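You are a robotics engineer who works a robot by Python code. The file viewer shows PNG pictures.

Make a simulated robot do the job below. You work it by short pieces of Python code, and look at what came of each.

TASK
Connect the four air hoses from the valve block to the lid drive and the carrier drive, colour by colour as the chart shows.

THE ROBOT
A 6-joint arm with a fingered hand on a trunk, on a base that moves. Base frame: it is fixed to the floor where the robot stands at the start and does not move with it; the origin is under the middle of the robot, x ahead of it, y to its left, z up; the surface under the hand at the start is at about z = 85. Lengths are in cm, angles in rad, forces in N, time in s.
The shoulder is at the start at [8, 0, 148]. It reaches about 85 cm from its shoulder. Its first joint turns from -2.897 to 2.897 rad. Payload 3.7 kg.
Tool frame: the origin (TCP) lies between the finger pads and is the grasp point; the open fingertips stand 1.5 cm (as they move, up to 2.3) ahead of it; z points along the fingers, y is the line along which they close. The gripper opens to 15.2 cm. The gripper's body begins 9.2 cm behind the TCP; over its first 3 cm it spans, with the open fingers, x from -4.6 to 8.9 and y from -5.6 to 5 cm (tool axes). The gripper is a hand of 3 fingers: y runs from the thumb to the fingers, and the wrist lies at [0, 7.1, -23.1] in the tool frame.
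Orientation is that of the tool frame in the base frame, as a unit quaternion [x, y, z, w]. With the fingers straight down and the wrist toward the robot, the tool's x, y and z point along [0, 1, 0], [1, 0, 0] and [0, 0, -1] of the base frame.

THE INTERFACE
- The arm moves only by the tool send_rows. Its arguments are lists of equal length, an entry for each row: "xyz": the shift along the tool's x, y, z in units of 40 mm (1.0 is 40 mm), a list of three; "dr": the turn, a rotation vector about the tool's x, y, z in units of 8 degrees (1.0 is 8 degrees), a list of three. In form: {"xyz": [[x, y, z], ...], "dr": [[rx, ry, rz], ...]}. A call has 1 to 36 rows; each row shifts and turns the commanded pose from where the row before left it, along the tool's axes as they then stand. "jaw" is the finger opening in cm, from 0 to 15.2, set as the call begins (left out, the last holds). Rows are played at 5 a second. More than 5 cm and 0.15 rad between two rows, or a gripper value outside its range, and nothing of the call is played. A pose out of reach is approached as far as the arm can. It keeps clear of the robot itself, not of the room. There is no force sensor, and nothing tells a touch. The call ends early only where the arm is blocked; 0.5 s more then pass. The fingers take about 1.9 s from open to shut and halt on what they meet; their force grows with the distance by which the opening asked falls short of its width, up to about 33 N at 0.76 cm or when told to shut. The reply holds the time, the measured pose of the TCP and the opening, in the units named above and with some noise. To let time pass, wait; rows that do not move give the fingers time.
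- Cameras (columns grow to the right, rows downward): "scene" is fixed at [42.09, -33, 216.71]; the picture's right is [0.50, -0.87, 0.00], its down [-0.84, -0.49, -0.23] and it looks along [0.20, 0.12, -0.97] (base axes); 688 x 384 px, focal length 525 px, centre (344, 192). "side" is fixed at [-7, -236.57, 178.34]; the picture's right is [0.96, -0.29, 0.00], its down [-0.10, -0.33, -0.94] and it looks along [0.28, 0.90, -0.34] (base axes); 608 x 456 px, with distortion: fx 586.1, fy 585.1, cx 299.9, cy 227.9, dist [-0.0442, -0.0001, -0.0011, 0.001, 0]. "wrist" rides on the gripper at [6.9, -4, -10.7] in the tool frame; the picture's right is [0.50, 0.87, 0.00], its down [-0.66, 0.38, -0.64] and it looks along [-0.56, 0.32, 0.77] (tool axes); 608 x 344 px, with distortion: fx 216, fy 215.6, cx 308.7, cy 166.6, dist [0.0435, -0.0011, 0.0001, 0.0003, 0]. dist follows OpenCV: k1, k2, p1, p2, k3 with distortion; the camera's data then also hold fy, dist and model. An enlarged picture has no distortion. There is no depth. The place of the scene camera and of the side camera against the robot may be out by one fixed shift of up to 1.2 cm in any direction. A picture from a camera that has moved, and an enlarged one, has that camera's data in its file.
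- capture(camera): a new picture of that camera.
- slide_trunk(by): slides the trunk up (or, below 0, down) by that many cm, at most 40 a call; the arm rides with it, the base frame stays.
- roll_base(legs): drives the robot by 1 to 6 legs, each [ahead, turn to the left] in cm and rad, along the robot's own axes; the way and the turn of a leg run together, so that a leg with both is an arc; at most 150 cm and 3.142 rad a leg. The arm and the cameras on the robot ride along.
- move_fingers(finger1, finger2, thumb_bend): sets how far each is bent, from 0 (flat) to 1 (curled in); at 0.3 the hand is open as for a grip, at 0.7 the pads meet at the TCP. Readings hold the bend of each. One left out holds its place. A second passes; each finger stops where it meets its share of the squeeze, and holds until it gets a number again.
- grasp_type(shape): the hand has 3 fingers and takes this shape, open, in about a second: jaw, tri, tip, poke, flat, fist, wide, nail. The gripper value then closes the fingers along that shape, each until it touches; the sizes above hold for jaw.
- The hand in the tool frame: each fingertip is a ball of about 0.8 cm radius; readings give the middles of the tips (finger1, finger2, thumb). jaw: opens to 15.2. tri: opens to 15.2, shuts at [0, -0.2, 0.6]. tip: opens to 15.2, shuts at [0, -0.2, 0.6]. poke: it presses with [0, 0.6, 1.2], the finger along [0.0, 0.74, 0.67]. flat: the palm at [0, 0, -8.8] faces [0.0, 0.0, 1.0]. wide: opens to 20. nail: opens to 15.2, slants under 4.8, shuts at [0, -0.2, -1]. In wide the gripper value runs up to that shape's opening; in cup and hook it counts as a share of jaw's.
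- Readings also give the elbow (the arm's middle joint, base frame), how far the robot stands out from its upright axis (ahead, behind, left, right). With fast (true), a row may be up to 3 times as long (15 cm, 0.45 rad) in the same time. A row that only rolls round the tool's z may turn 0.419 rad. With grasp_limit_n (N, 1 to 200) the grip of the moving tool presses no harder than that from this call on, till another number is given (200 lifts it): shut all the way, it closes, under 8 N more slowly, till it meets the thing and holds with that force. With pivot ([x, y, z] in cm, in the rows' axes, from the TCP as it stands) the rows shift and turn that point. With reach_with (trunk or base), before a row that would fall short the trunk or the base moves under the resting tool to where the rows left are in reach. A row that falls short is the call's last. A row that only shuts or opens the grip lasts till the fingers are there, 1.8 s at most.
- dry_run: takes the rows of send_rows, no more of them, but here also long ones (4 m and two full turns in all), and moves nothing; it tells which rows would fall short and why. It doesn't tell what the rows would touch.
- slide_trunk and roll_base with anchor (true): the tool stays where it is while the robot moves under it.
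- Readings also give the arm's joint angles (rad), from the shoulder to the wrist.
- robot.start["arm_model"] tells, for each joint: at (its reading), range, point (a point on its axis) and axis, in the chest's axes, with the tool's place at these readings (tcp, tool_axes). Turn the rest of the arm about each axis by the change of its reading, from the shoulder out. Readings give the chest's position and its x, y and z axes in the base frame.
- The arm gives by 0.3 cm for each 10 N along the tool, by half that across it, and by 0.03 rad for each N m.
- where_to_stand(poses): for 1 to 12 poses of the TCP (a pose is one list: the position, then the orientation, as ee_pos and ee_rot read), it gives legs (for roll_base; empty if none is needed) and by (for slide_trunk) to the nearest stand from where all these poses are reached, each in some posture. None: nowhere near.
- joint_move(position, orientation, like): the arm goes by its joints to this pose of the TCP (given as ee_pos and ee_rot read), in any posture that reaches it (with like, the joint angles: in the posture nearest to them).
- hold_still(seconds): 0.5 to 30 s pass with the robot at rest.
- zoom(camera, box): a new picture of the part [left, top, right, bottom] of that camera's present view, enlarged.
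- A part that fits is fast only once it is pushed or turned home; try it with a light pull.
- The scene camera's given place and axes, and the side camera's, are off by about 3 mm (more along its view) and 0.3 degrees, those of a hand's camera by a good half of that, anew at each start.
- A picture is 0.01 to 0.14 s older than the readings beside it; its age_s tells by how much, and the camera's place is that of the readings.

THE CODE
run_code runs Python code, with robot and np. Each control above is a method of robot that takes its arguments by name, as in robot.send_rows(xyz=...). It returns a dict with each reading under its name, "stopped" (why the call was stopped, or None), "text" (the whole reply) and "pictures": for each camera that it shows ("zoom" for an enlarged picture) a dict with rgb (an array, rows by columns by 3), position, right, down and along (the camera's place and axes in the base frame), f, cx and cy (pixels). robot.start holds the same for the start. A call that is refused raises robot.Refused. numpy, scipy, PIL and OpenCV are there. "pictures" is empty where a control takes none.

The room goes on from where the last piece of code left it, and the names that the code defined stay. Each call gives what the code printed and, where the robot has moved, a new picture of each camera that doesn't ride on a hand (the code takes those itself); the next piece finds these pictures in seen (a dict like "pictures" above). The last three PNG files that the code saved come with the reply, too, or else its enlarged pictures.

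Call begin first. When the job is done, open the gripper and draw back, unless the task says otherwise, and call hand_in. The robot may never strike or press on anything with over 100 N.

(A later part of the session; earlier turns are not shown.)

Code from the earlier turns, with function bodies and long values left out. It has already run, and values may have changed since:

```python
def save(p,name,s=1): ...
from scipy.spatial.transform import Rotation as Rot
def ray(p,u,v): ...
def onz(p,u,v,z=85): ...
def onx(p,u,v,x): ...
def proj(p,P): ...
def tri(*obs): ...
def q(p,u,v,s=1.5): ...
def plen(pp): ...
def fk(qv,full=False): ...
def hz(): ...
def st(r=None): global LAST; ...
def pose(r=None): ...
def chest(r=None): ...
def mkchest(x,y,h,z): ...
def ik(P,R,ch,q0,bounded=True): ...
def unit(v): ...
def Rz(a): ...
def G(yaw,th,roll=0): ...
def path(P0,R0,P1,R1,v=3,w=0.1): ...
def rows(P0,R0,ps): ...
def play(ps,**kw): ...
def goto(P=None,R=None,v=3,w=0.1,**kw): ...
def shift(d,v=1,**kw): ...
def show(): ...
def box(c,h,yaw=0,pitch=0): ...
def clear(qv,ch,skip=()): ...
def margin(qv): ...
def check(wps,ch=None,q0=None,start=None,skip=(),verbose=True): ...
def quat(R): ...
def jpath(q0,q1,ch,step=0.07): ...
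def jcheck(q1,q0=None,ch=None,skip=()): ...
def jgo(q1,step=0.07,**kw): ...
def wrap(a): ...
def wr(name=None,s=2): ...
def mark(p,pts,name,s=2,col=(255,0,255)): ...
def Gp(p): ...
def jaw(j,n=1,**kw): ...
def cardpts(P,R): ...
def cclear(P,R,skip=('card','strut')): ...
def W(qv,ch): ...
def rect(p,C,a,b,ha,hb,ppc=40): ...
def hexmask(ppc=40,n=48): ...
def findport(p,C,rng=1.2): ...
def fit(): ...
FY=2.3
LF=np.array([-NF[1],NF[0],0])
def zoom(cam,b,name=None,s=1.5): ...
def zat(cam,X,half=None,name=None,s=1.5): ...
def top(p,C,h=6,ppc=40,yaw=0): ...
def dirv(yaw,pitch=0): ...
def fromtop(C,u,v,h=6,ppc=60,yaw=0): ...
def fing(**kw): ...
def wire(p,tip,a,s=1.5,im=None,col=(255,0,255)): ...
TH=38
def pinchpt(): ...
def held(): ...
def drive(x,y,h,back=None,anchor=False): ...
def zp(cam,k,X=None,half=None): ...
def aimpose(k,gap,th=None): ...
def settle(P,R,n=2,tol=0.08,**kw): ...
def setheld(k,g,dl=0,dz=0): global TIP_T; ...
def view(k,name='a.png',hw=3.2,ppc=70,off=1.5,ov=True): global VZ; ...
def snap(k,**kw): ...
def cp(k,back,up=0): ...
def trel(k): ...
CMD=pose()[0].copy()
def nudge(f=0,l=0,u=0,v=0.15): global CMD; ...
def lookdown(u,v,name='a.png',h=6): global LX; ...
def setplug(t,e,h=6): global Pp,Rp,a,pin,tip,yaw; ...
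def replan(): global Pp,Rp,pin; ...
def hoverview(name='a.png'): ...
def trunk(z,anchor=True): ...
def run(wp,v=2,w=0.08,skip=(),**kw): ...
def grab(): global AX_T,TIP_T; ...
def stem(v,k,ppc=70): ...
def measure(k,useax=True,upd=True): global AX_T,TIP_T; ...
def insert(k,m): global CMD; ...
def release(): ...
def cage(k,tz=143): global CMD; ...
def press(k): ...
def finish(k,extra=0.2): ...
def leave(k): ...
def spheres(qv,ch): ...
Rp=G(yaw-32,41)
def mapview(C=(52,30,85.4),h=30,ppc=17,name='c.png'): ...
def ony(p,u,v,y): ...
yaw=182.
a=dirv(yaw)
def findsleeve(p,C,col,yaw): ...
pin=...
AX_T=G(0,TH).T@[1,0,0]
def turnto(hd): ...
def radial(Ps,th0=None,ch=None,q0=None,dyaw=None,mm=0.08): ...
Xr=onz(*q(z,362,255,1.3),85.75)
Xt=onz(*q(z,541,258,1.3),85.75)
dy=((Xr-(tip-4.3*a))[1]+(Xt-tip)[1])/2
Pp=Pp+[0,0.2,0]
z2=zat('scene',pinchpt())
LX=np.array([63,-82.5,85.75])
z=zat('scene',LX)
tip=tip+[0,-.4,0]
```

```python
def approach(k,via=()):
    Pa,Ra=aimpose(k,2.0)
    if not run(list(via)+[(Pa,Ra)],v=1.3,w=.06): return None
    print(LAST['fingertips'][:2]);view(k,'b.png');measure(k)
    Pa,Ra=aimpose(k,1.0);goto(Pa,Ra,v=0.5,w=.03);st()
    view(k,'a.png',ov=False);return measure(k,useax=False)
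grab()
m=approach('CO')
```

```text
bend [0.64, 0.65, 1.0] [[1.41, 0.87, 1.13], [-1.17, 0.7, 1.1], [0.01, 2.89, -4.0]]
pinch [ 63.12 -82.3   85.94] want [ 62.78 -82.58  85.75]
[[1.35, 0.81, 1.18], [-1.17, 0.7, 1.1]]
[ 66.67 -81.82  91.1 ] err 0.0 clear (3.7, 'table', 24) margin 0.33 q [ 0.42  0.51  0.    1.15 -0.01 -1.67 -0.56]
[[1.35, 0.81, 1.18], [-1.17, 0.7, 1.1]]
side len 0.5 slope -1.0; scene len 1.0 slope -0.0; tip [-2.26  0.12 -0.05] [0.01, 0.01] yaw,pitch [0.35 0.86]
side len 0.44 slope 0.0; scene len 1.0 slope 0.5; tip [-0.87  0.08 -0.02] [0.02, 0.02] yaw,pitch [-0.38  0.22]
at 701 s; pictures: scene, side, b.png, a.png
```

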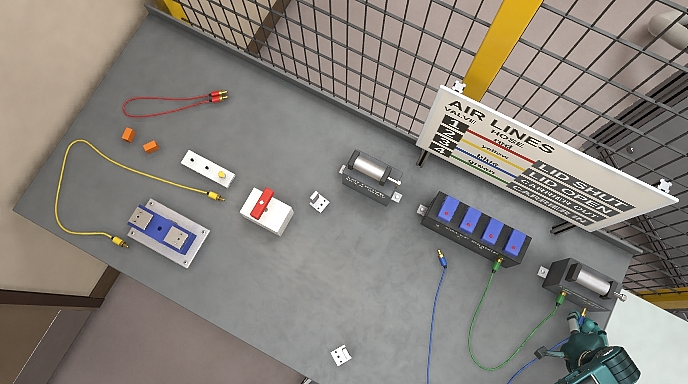

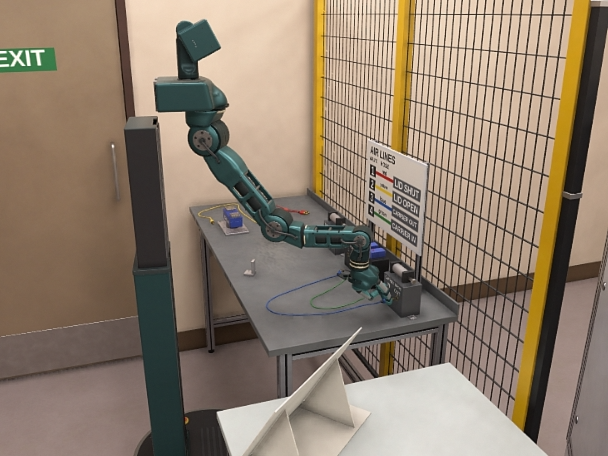

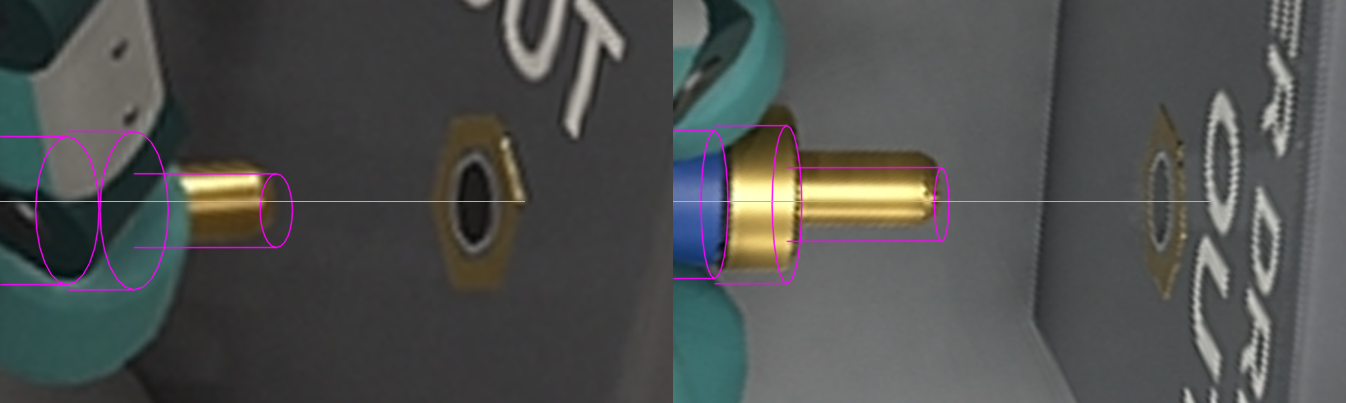

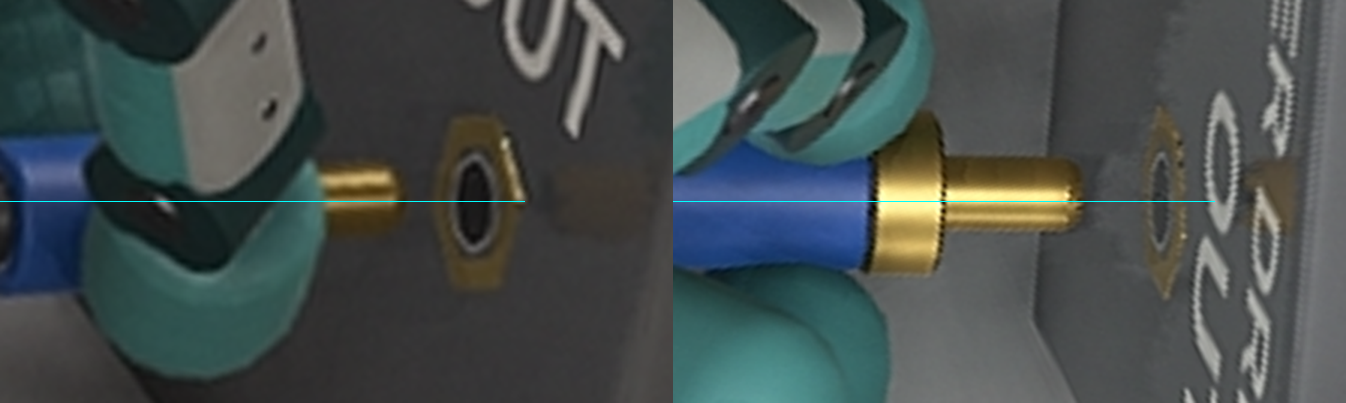

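```python
def level(k,deg):
    global AX_T
    P0,R0=pose();AX_T=R0.T@Rot.from_rotvec(-LF*np.radians(deg)).as_matrix()@R0@AX_T
    Pa,Ra=aimpose(k,1.0);goto(Pa,Ra,v=0.5,w=.03);st();view(k,'b.png',ov=False);return measure(k,useax=False)
m=level('CO',3)
def insert(k,m):
    global CMD
    CMD=pose()[0].copy()
    nudge(-m[0]-0.5,-m[1],-m[2]);ims=[snap(k,off=1.9)]
    nudge(0.9);ims.append(snap(k,off=1.9));save(np.vstack(ims),'a.png',0.9)
if abs(m[1])<.2 and abs(m[2])<.2: insert('CO',m)
```

```text
side len 0.36 slope 0.0; scene len 1.0 slope -1.4; tip [-0.99  0.11 -0.03] [0.02, 0.02] yaw,pitch [ 1.17 -0.67]
give [ 0.08  0.08 -0.18] force~ [ 1.  5. -7.]
give [ 0.02 -0.03 -0.24] force~ [ -3.  -2. -10.]
at 706 s; pictures: scene, side, b.png, a.png
```

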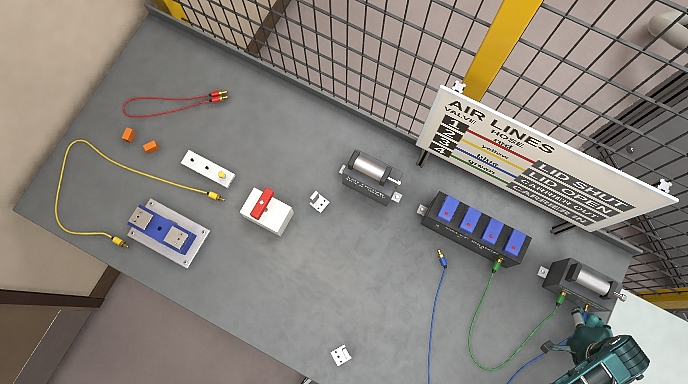

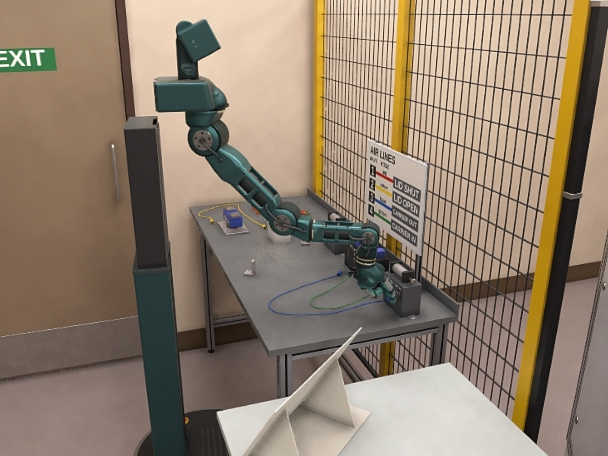

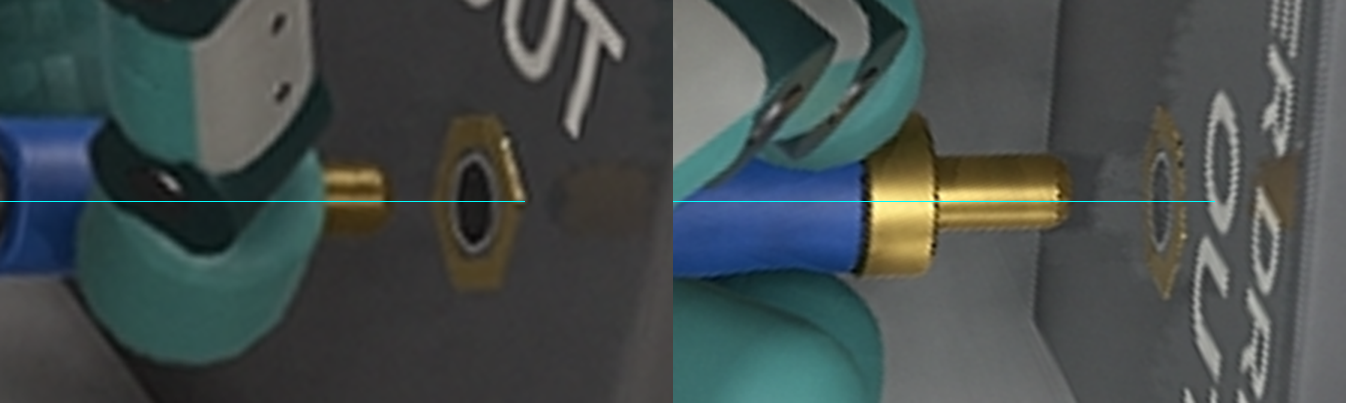

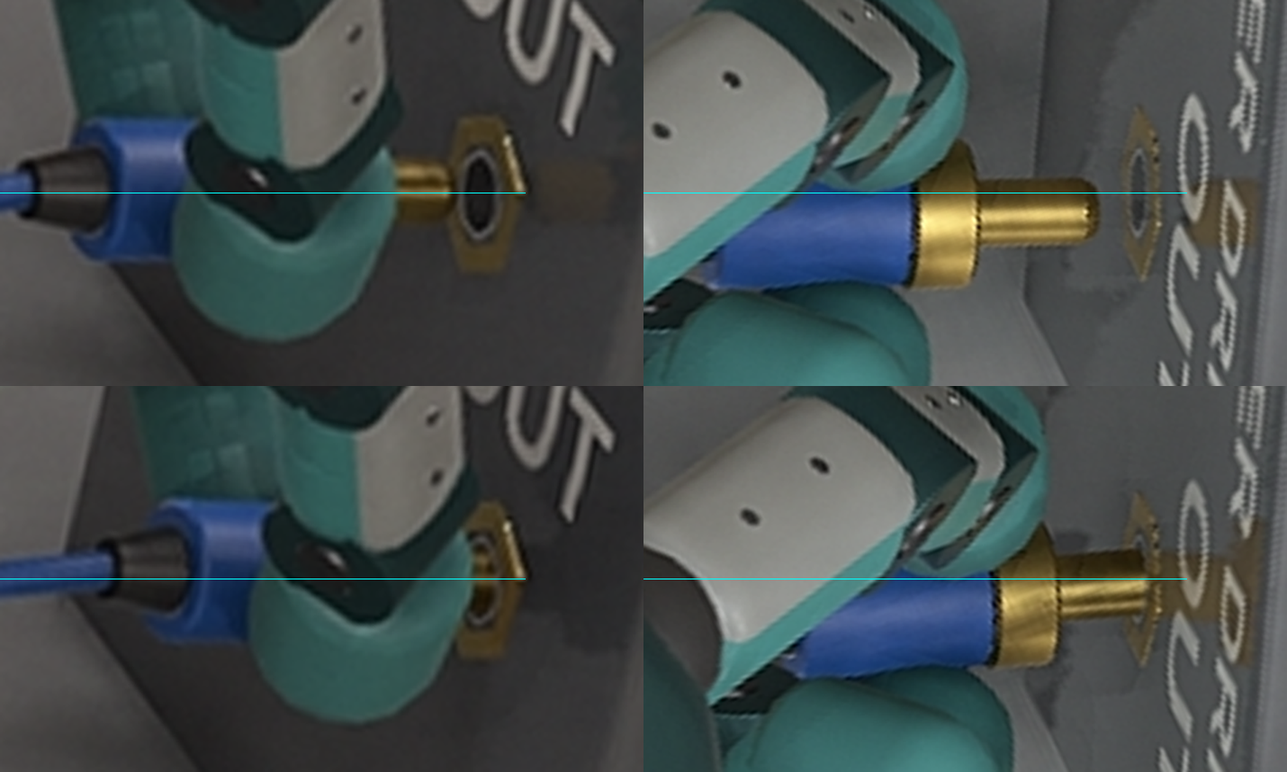

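```python
ims=[]
nudge(0.15,0.15,-0.05);ims.append(snap('CO',off=1.9))
nudge(0.45);ims.append(snap('CO',off=1.9));save(np.vstack(ims),'a.png',0.9)
```

```text
give [ 0.08  0.01 -0.21] force~ [ 1.  1. -8.]
give [ 0.12  0.2  -0.16] force~ [ 4. 14. -5.]
at 709 s; pictures: scene, side, a.png
```

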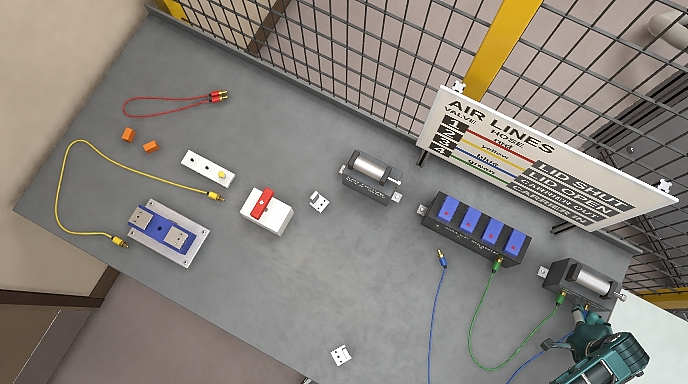

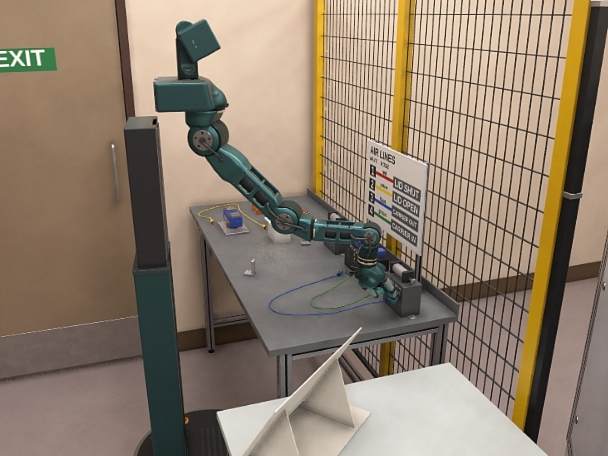

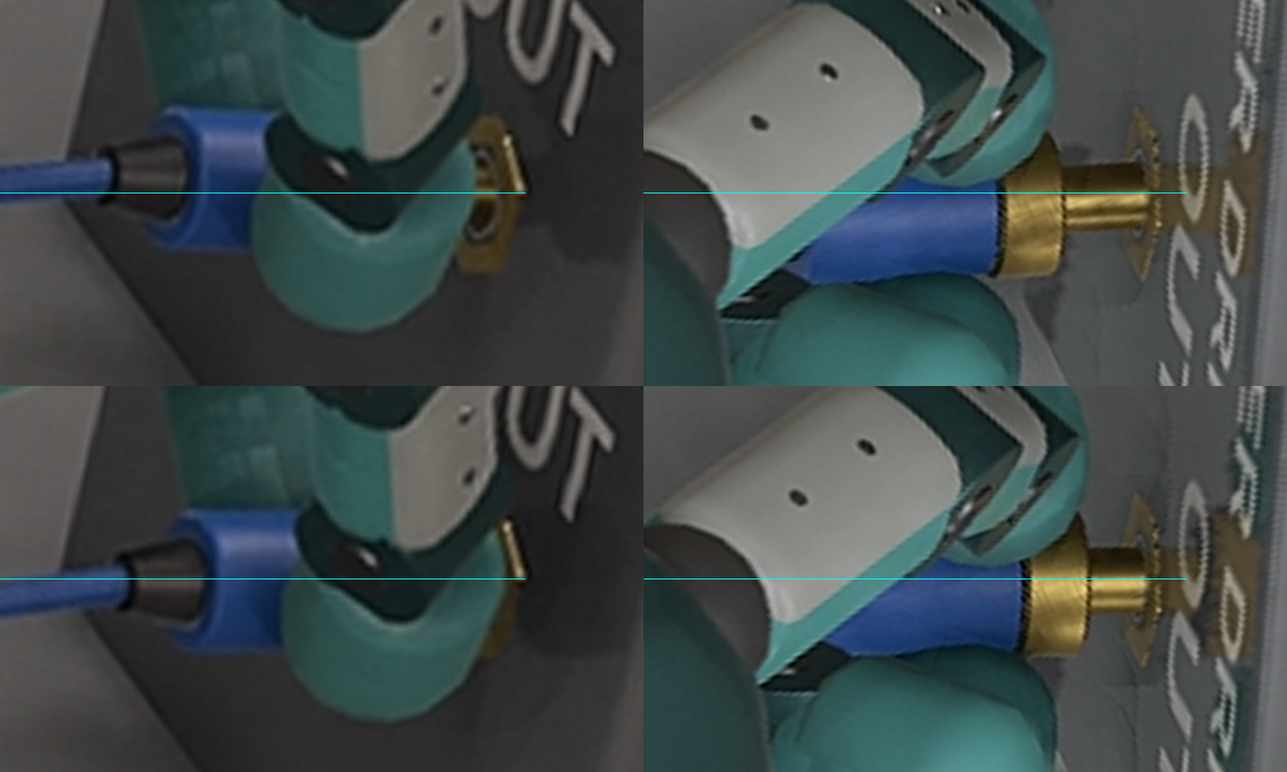

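```python
nudge(0.35,0.03,0);save(snap('CO',off=1.9),'c.png',0.8)
nudge(-0.2,v=.2);release()
if cage('CO',138): press('CO')
```

```text
give [ 0.13  0.15 -0.32] force~ [  2.  10. -12.]
give [-0.04  0.19 -0.31] force~ [ -7.  12. -14.]
bend [0.6, 0.6, 1.0] [[2.29, 1.36, 0.75], [-2.32, 1.35, 0.58], [0.01, 2.89, -4.0]]
[ 64.35 -81.79  97.62] err 0.0 clear (4.8, 'car', 23) margin 0.11 q [ 0.78  0.28  0.    1.17  1.13 -1.53 -0.44]
off by [-0.2  -0.18  0.15] 0.4
trunk None 138.29
[ 68.04 -81.64  94.62] err 0.0 clear (4.0, 'car', 23) margin 0.47 q [ 0.7   0.35  0.    1.12  1.14 -1.47 -0.39]
[ 68.09 -81.64  90.59] err 0.0 clear (2.1, 'table', 21) margin 0.58 q [ 0.7   0.41  0.    0.86  1.16 -1.39 -0.58]
[[-3.81  0.04  2.46]
 [-4.38 -2.3  -1.43]
 [-4.43  2.43 -1.51]]
[-4.35 -0.08  0.02] [0.7, 0.69, 0.7]
give [ 0.36  0.06 -0.24] force~ [ 11.   4. -14.]
[-3.69 -0.01  0.07]
give [ 0.79  0.14 -0.23] force~ [ 26.   9. -12.]
[-3.57 -0.09  0.06]
at 731 s; pictures: scene, side, c.png, a.png, b.png
```

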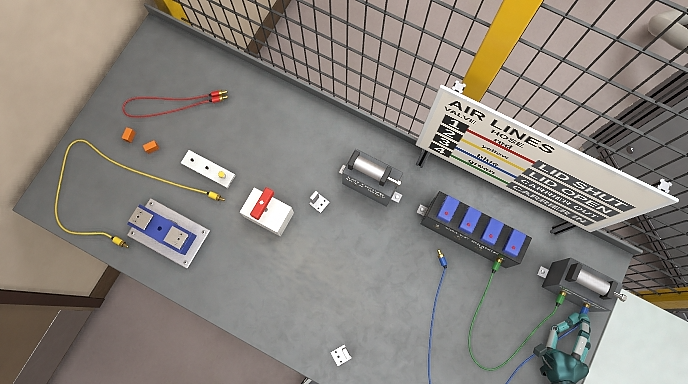

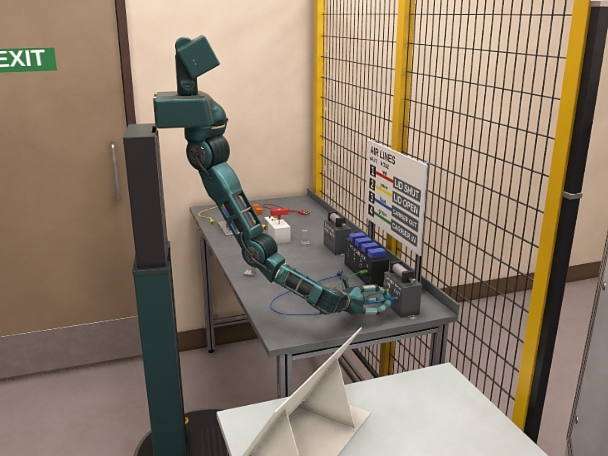

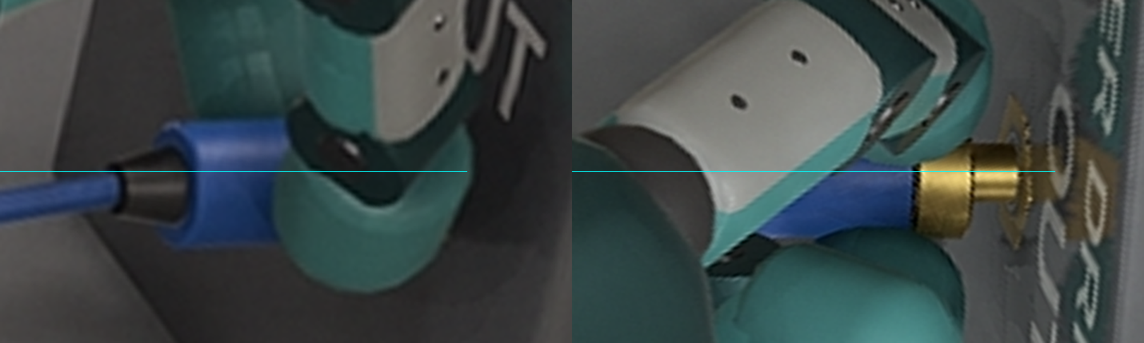

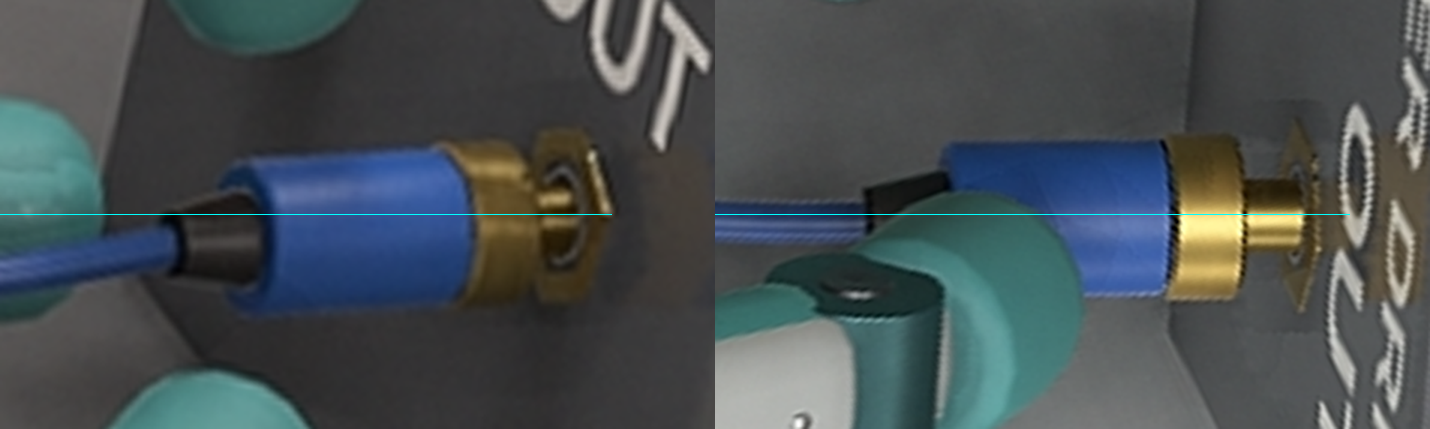

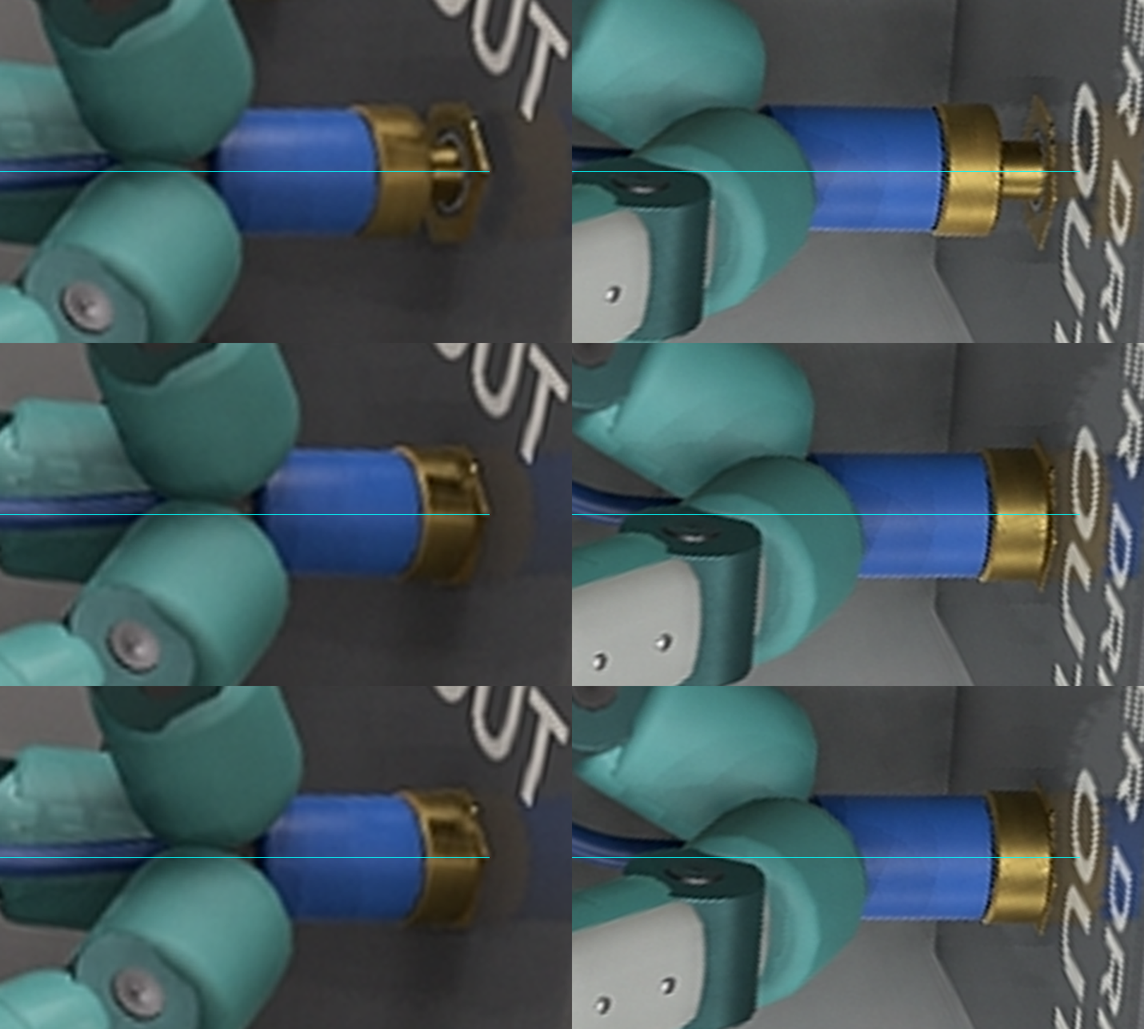

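```python
finish('CO',0.25);leave('CO')
run([([60,-72,100],G(FY,48))])
fing(thumb_bend=1.0);fing(finger1=0.6,finger2=0.6)
lookdown(442,259)
```

```text
give [ 1.03  0.15 -0.23] force~ [ 34.  10. -11.]
give [-0.03  0.28 -0.2 ] force~ [ -2.  19. -13.]
trunk None 147.43
[ 60. -72. 100.] err 0.0 clear (7.5, 'pcard', 13) margin 0.17 q [ 0.32  0.11  0.    1.86  0.06 -1.84 -0.44]
bend [0.6, 0.6, 1.0] [[2.4, 1.44, 0.62], [-2.38, 1.39, 0.56], [0.01, 3.0, -3.98]]
bend [0.6, 0.6, 0.99] [[2.4, 1.44, 0.62], [-2.38, 1.39, 0.56], [0.03, 3.01, -4.07]]
[ 66.23 -47.41  85.75]
at 747 s; pictures: scene, side, c.png, a.png
```

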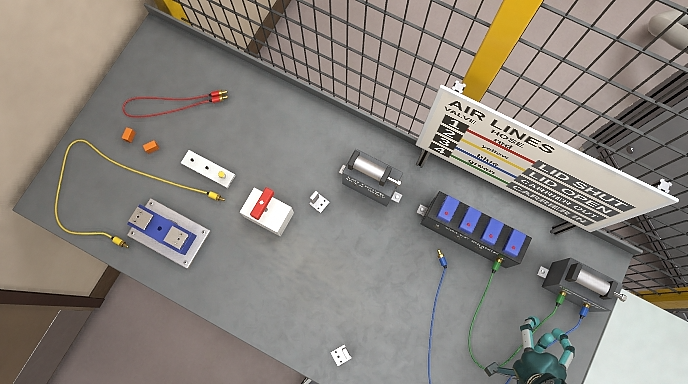

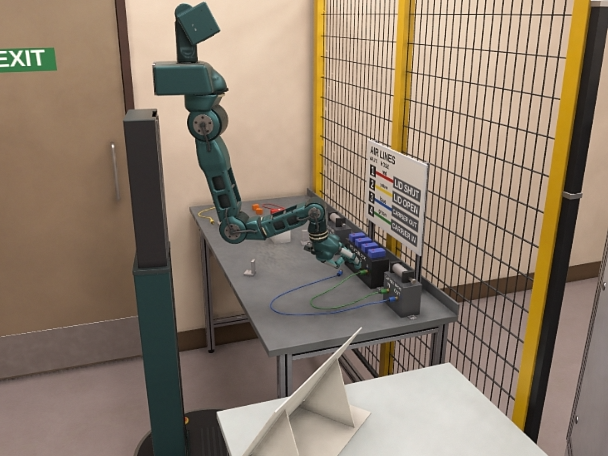

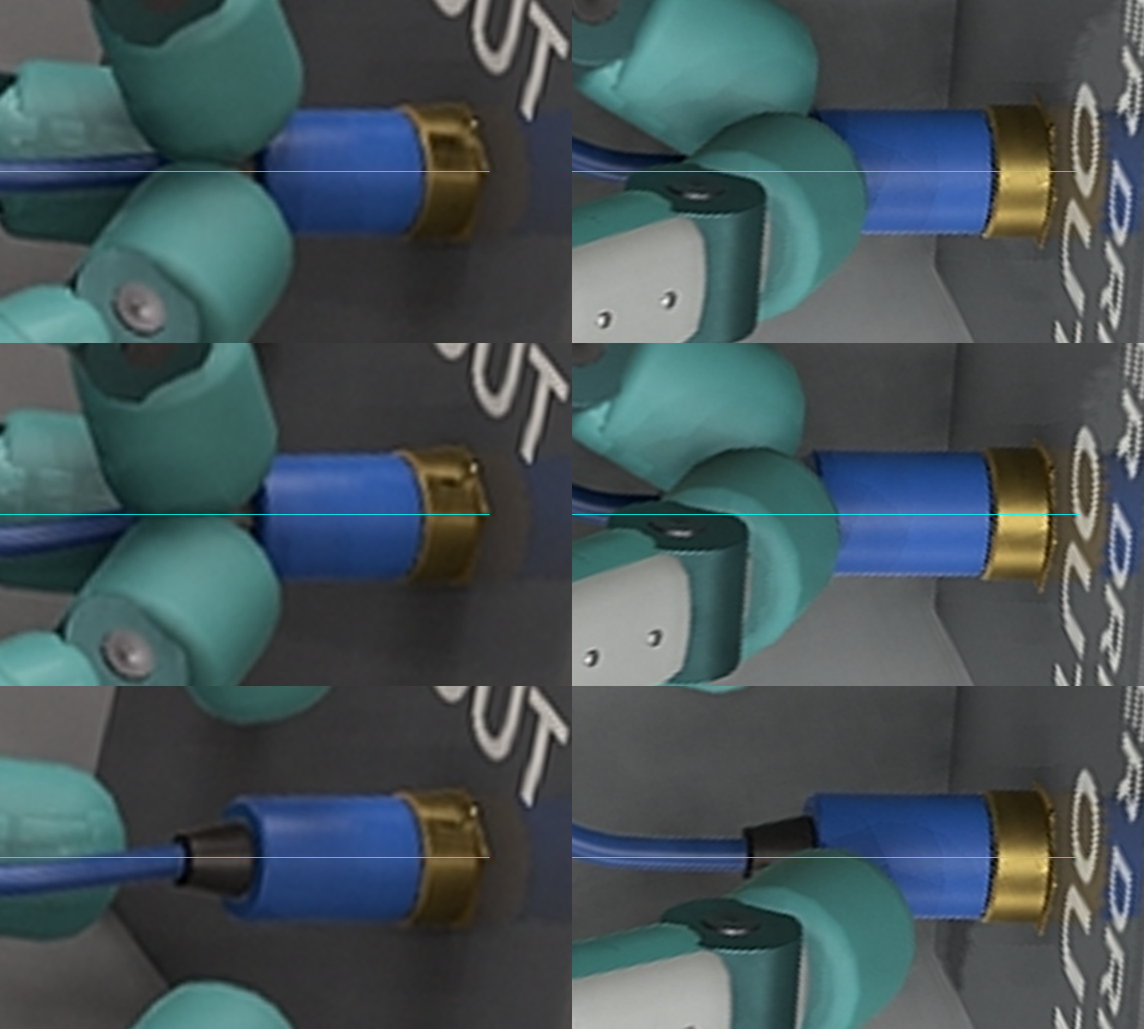

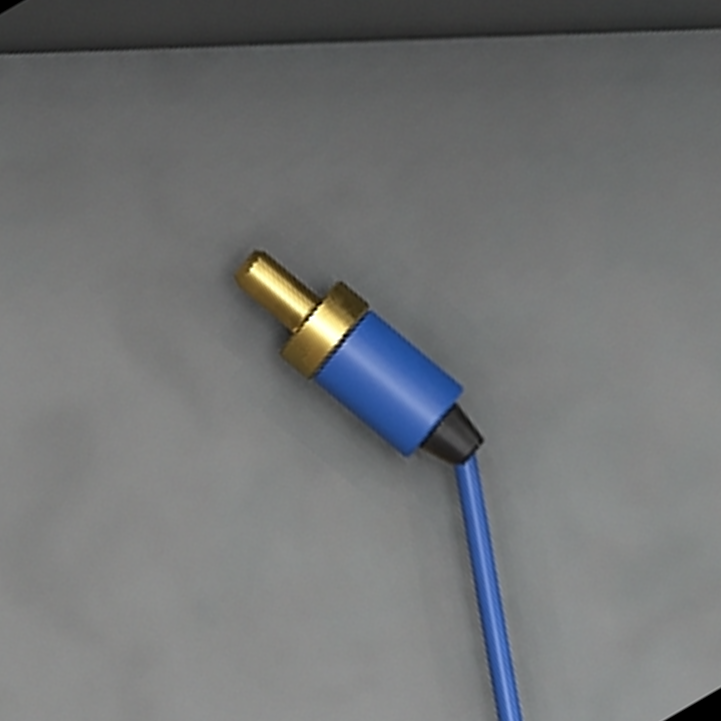

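```python
setplug((246,262),(471,452));tip=tip+[0,-.1,0];replan()
if run([([62,-54,97],G(30,42)),(Pp+[0,0,7],Rp),(Pp+[0,0,2.3],Rp)],v=2): hoverview()
```

```text
tip [ 67.86 -45.51  85.75] yaw 49.8 len 4.91
[ 62. -54.  97.] err 0.0 clear (7.5, 'valve', 28) margin 0.16 q [-0.11  0.17  0.    1.7   0.02 -1.84 -0.51]
[ 65.11 -48.87  92.76] err 0.0 clear (2.2, 'valve', 28) margin 0.21 q [-0.19  0.37  0.    1.28 -0.02 -1.67 -0.78]
[ 65.11 -48.87  88.06] err 0.0 clear (2.2, 'valve', 28) margin 0.43 q [-0.19  0.39  0.    1.05 -0.02 -1.47 -0.78]
off by [-0.27 -0.21  0.14] 0.3
off by [0.18 0.28 0.07] 0.3
at 752 s; pictures: scene, side, a.png
```

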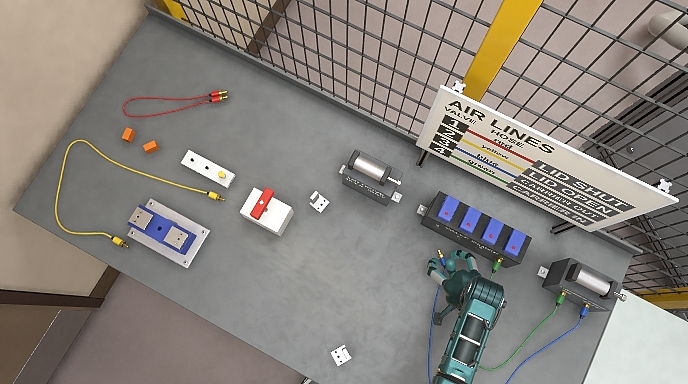

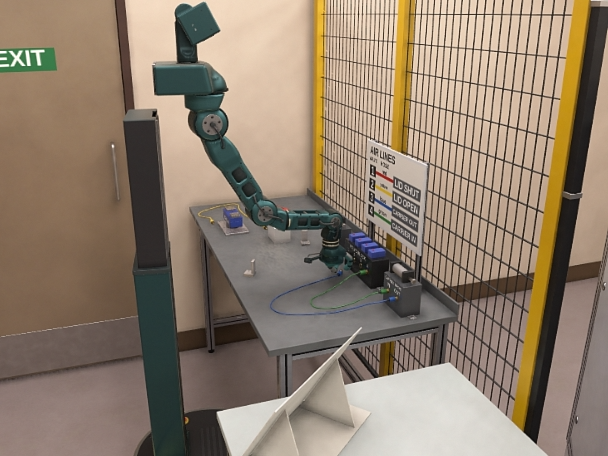

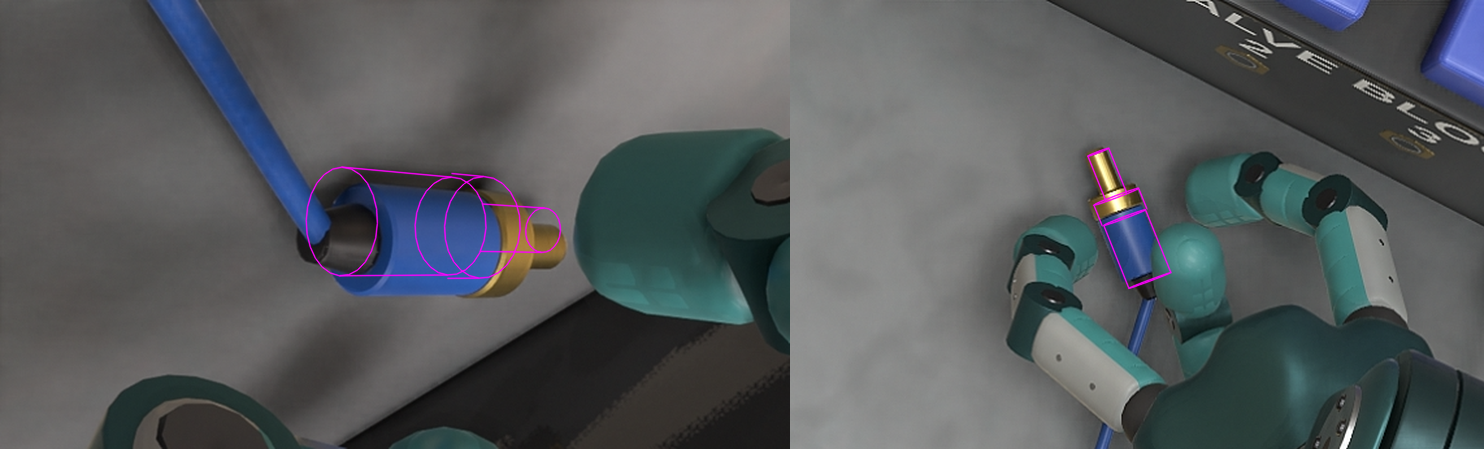

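```python
tip=tip+0.2*dirv(yaw-90)+0.1*a;replan()
grab()
m=approach('V3',[([63,-50,91],G(25,TH))])
```

```text
bend [0.64, 0.65, 1.0] [[1.3, 0.77, 1.12], [-1.37, 0.61, 1.11], [-0.06, 3.0, -4.07]]
pinch [ 66.3  -48.03  85.82] want [ 65.95 -48.19  85.75]
[[1.3, 0.77, 1.12], [-1.37, 0.61, 1.11]]
[ 63. -50.  91.] err 0.0 clear (2.8, 'table', 24) margin 0.33 q [-0.25  0.24  0.    1.41 -0.01 -1.68 -0.29]
[ 65.78 -53.62  91.04] err 0.0 clear (4.8, 'valve', 23) margin 0.33 q [-0.24  0.29  0.    1.33  0.   -1.64  0.1 ]
[[1.23, 0.73, 1.13], [-1.37, 0.61, 1.11]]
side len 0.59 slope -1.1; scene len 1.0 slope 1.9; tip [-2.02 -0.06  0.07] [0.0, 0.0] yaw,pitch [-1.54  1.92]
side len 0.43 slope 0.0; scene len 1.0 slope -0.0; tip [-0.96  0.08 -0.04] [0.01, 0.01] yaw,pitch [ 0.05 -0.02]
at 763 s; pictures: scene, side, b.png, a.png
```

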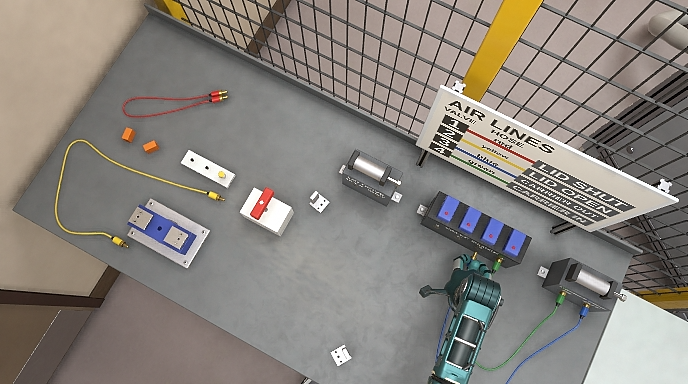

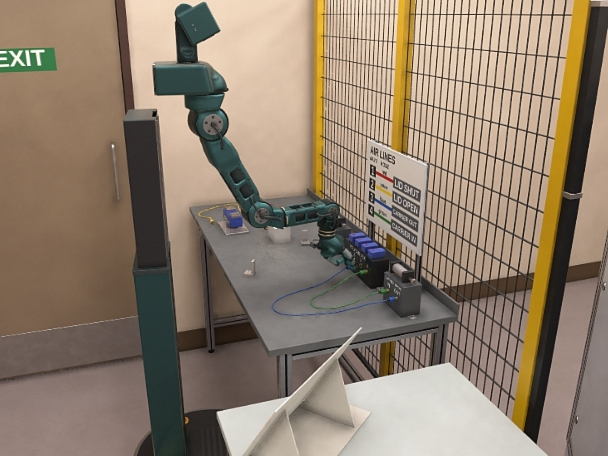

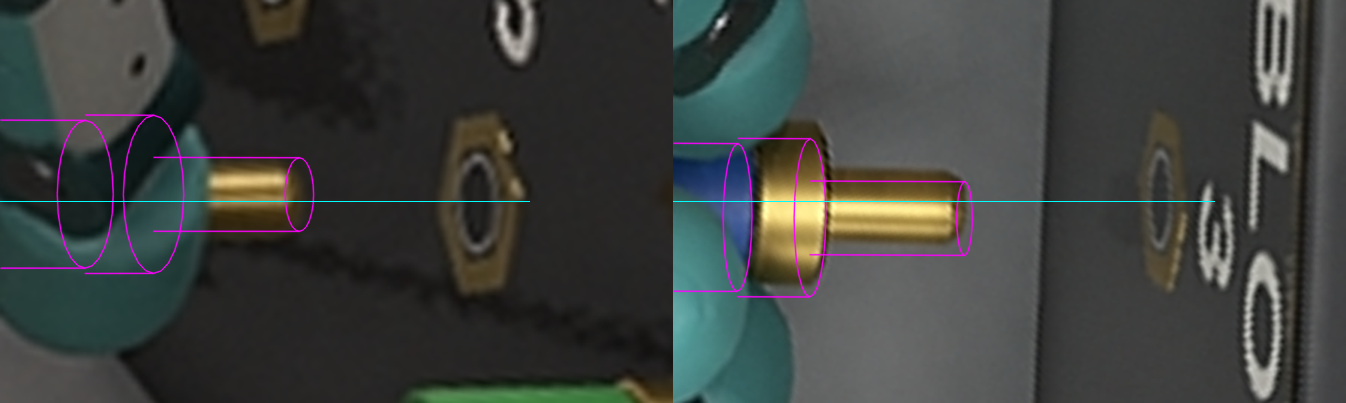

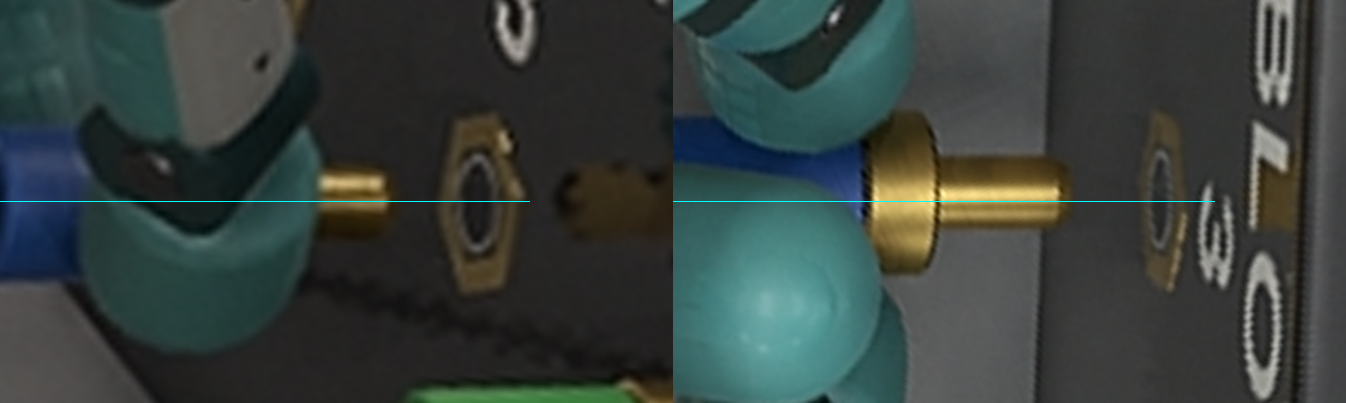

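```python
insert('V3',m*[1,.5,.7])
```

```text
give [-0.02  0.09 -0.01] force~ [-1.  6. -1.]
give [ 0.09 -0.1  -0.03] force~ [ 4. -7.  0.]
at 767 s; pictures: scene, side, a.png
```

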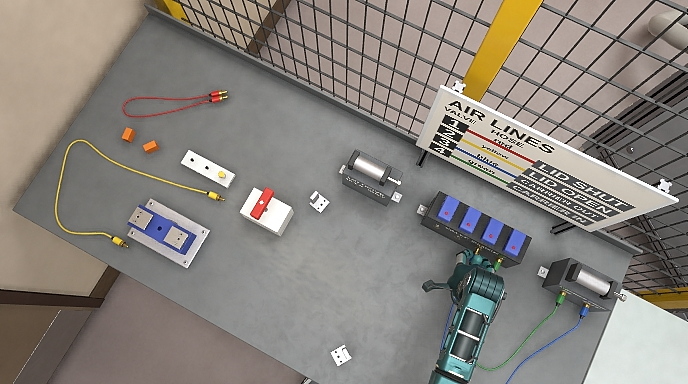

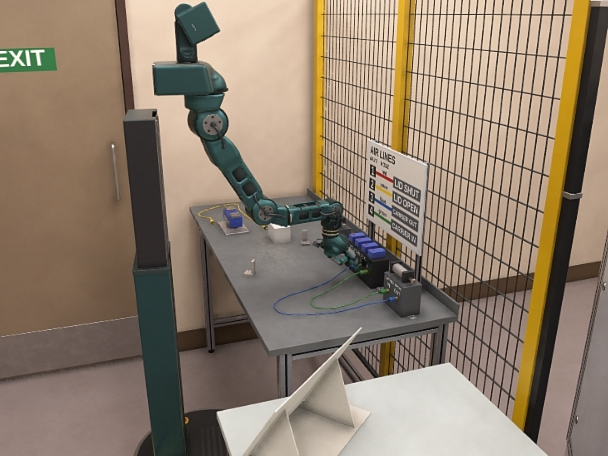

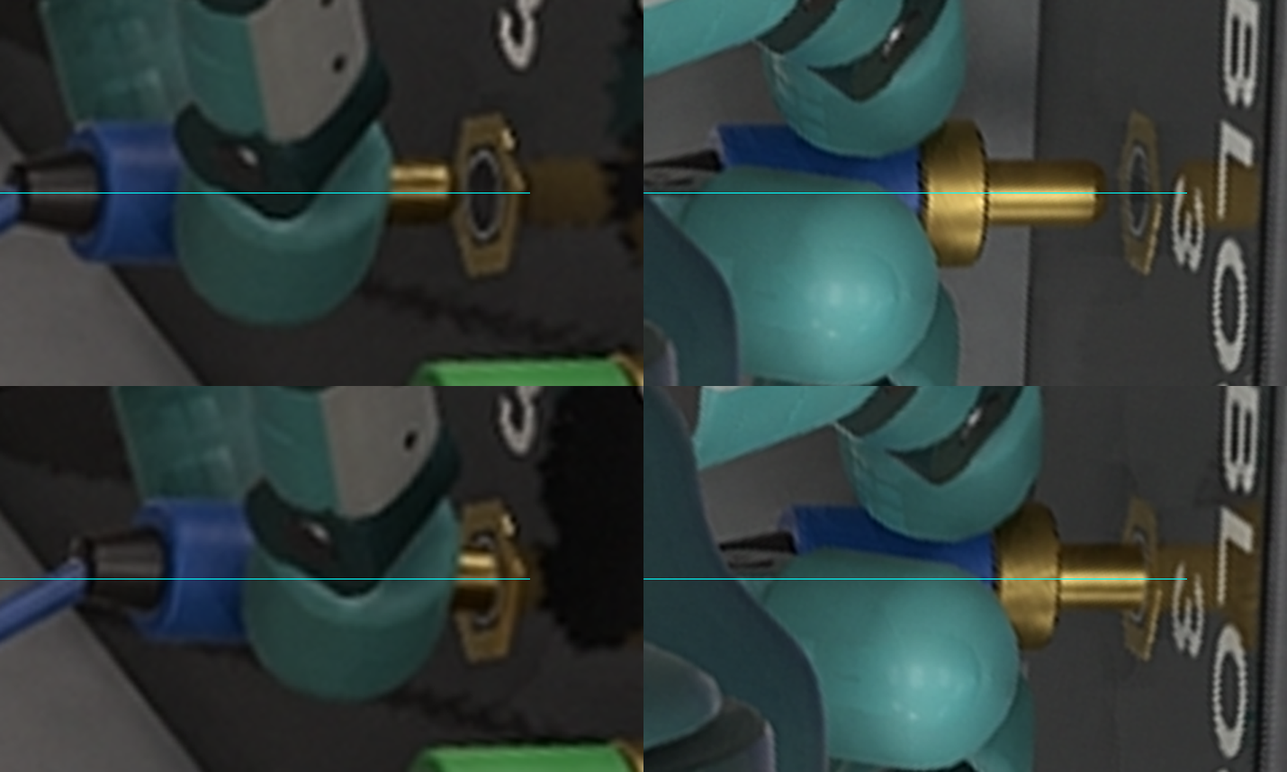

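```python
nudge(0.7,-0.03,0);save(snap('V3',off=1.9),'c.png',0.8)
nudge(-0.2,v=.2);release()
if cage('V3',143): press('V3')
```

```text
give [ 0.23 -0.03 -0.08] force~ [11. -2.  0.]
give [ 0.04 -0.01 -0.05] force~ [ 2. -0. -2.]
bend [0.6, 0.6, 1.0] [[2.3, 1.29, 0.77], [-2.29, 1.27, 0.67], [0.01, 2.92, -3.98]]
[ 63.38 -53.77  97.62] err 0.0 clear (4.7, 'valve', 23) margin 0.21 q [-0.04 -0.14  0.    1.5   1.15 -0.76 -0.16]
trunk None 143.35
[ 67.08 -53.62  94.62] err 0.0 clear (3.8, 'valve', 23) margin 0.99 q [-0.05 -0.04  0.    1.45  1.11 -0.77 -0.1 ]
[ 67.13 -53.62  90.59] err 0.0 clear (2.1, 'table', 21) margin 1.13 q [-0.05  0.01  0.    1.22  1.28 -0.7  -0.34]
[[-3.95  0.09  2.74]
 [-4.53 -2.23 -1.25]
 [-4.56  2.35 -1.3 ]]
[-4.5  -0.01 -0.09] [0.71, 0.7, 0.72]
give [ 1.06 -0.09  0.16] force~ [37. -6. 15.]
[-4.58  0.01 -0.29]
give [ 1.42 -0.03  0.05] force~ [48. -2. 10.]
[-4.44 -0.01 -0.18]
at 790 s; pictures: scene, side, c.png, a.png, b.png
```

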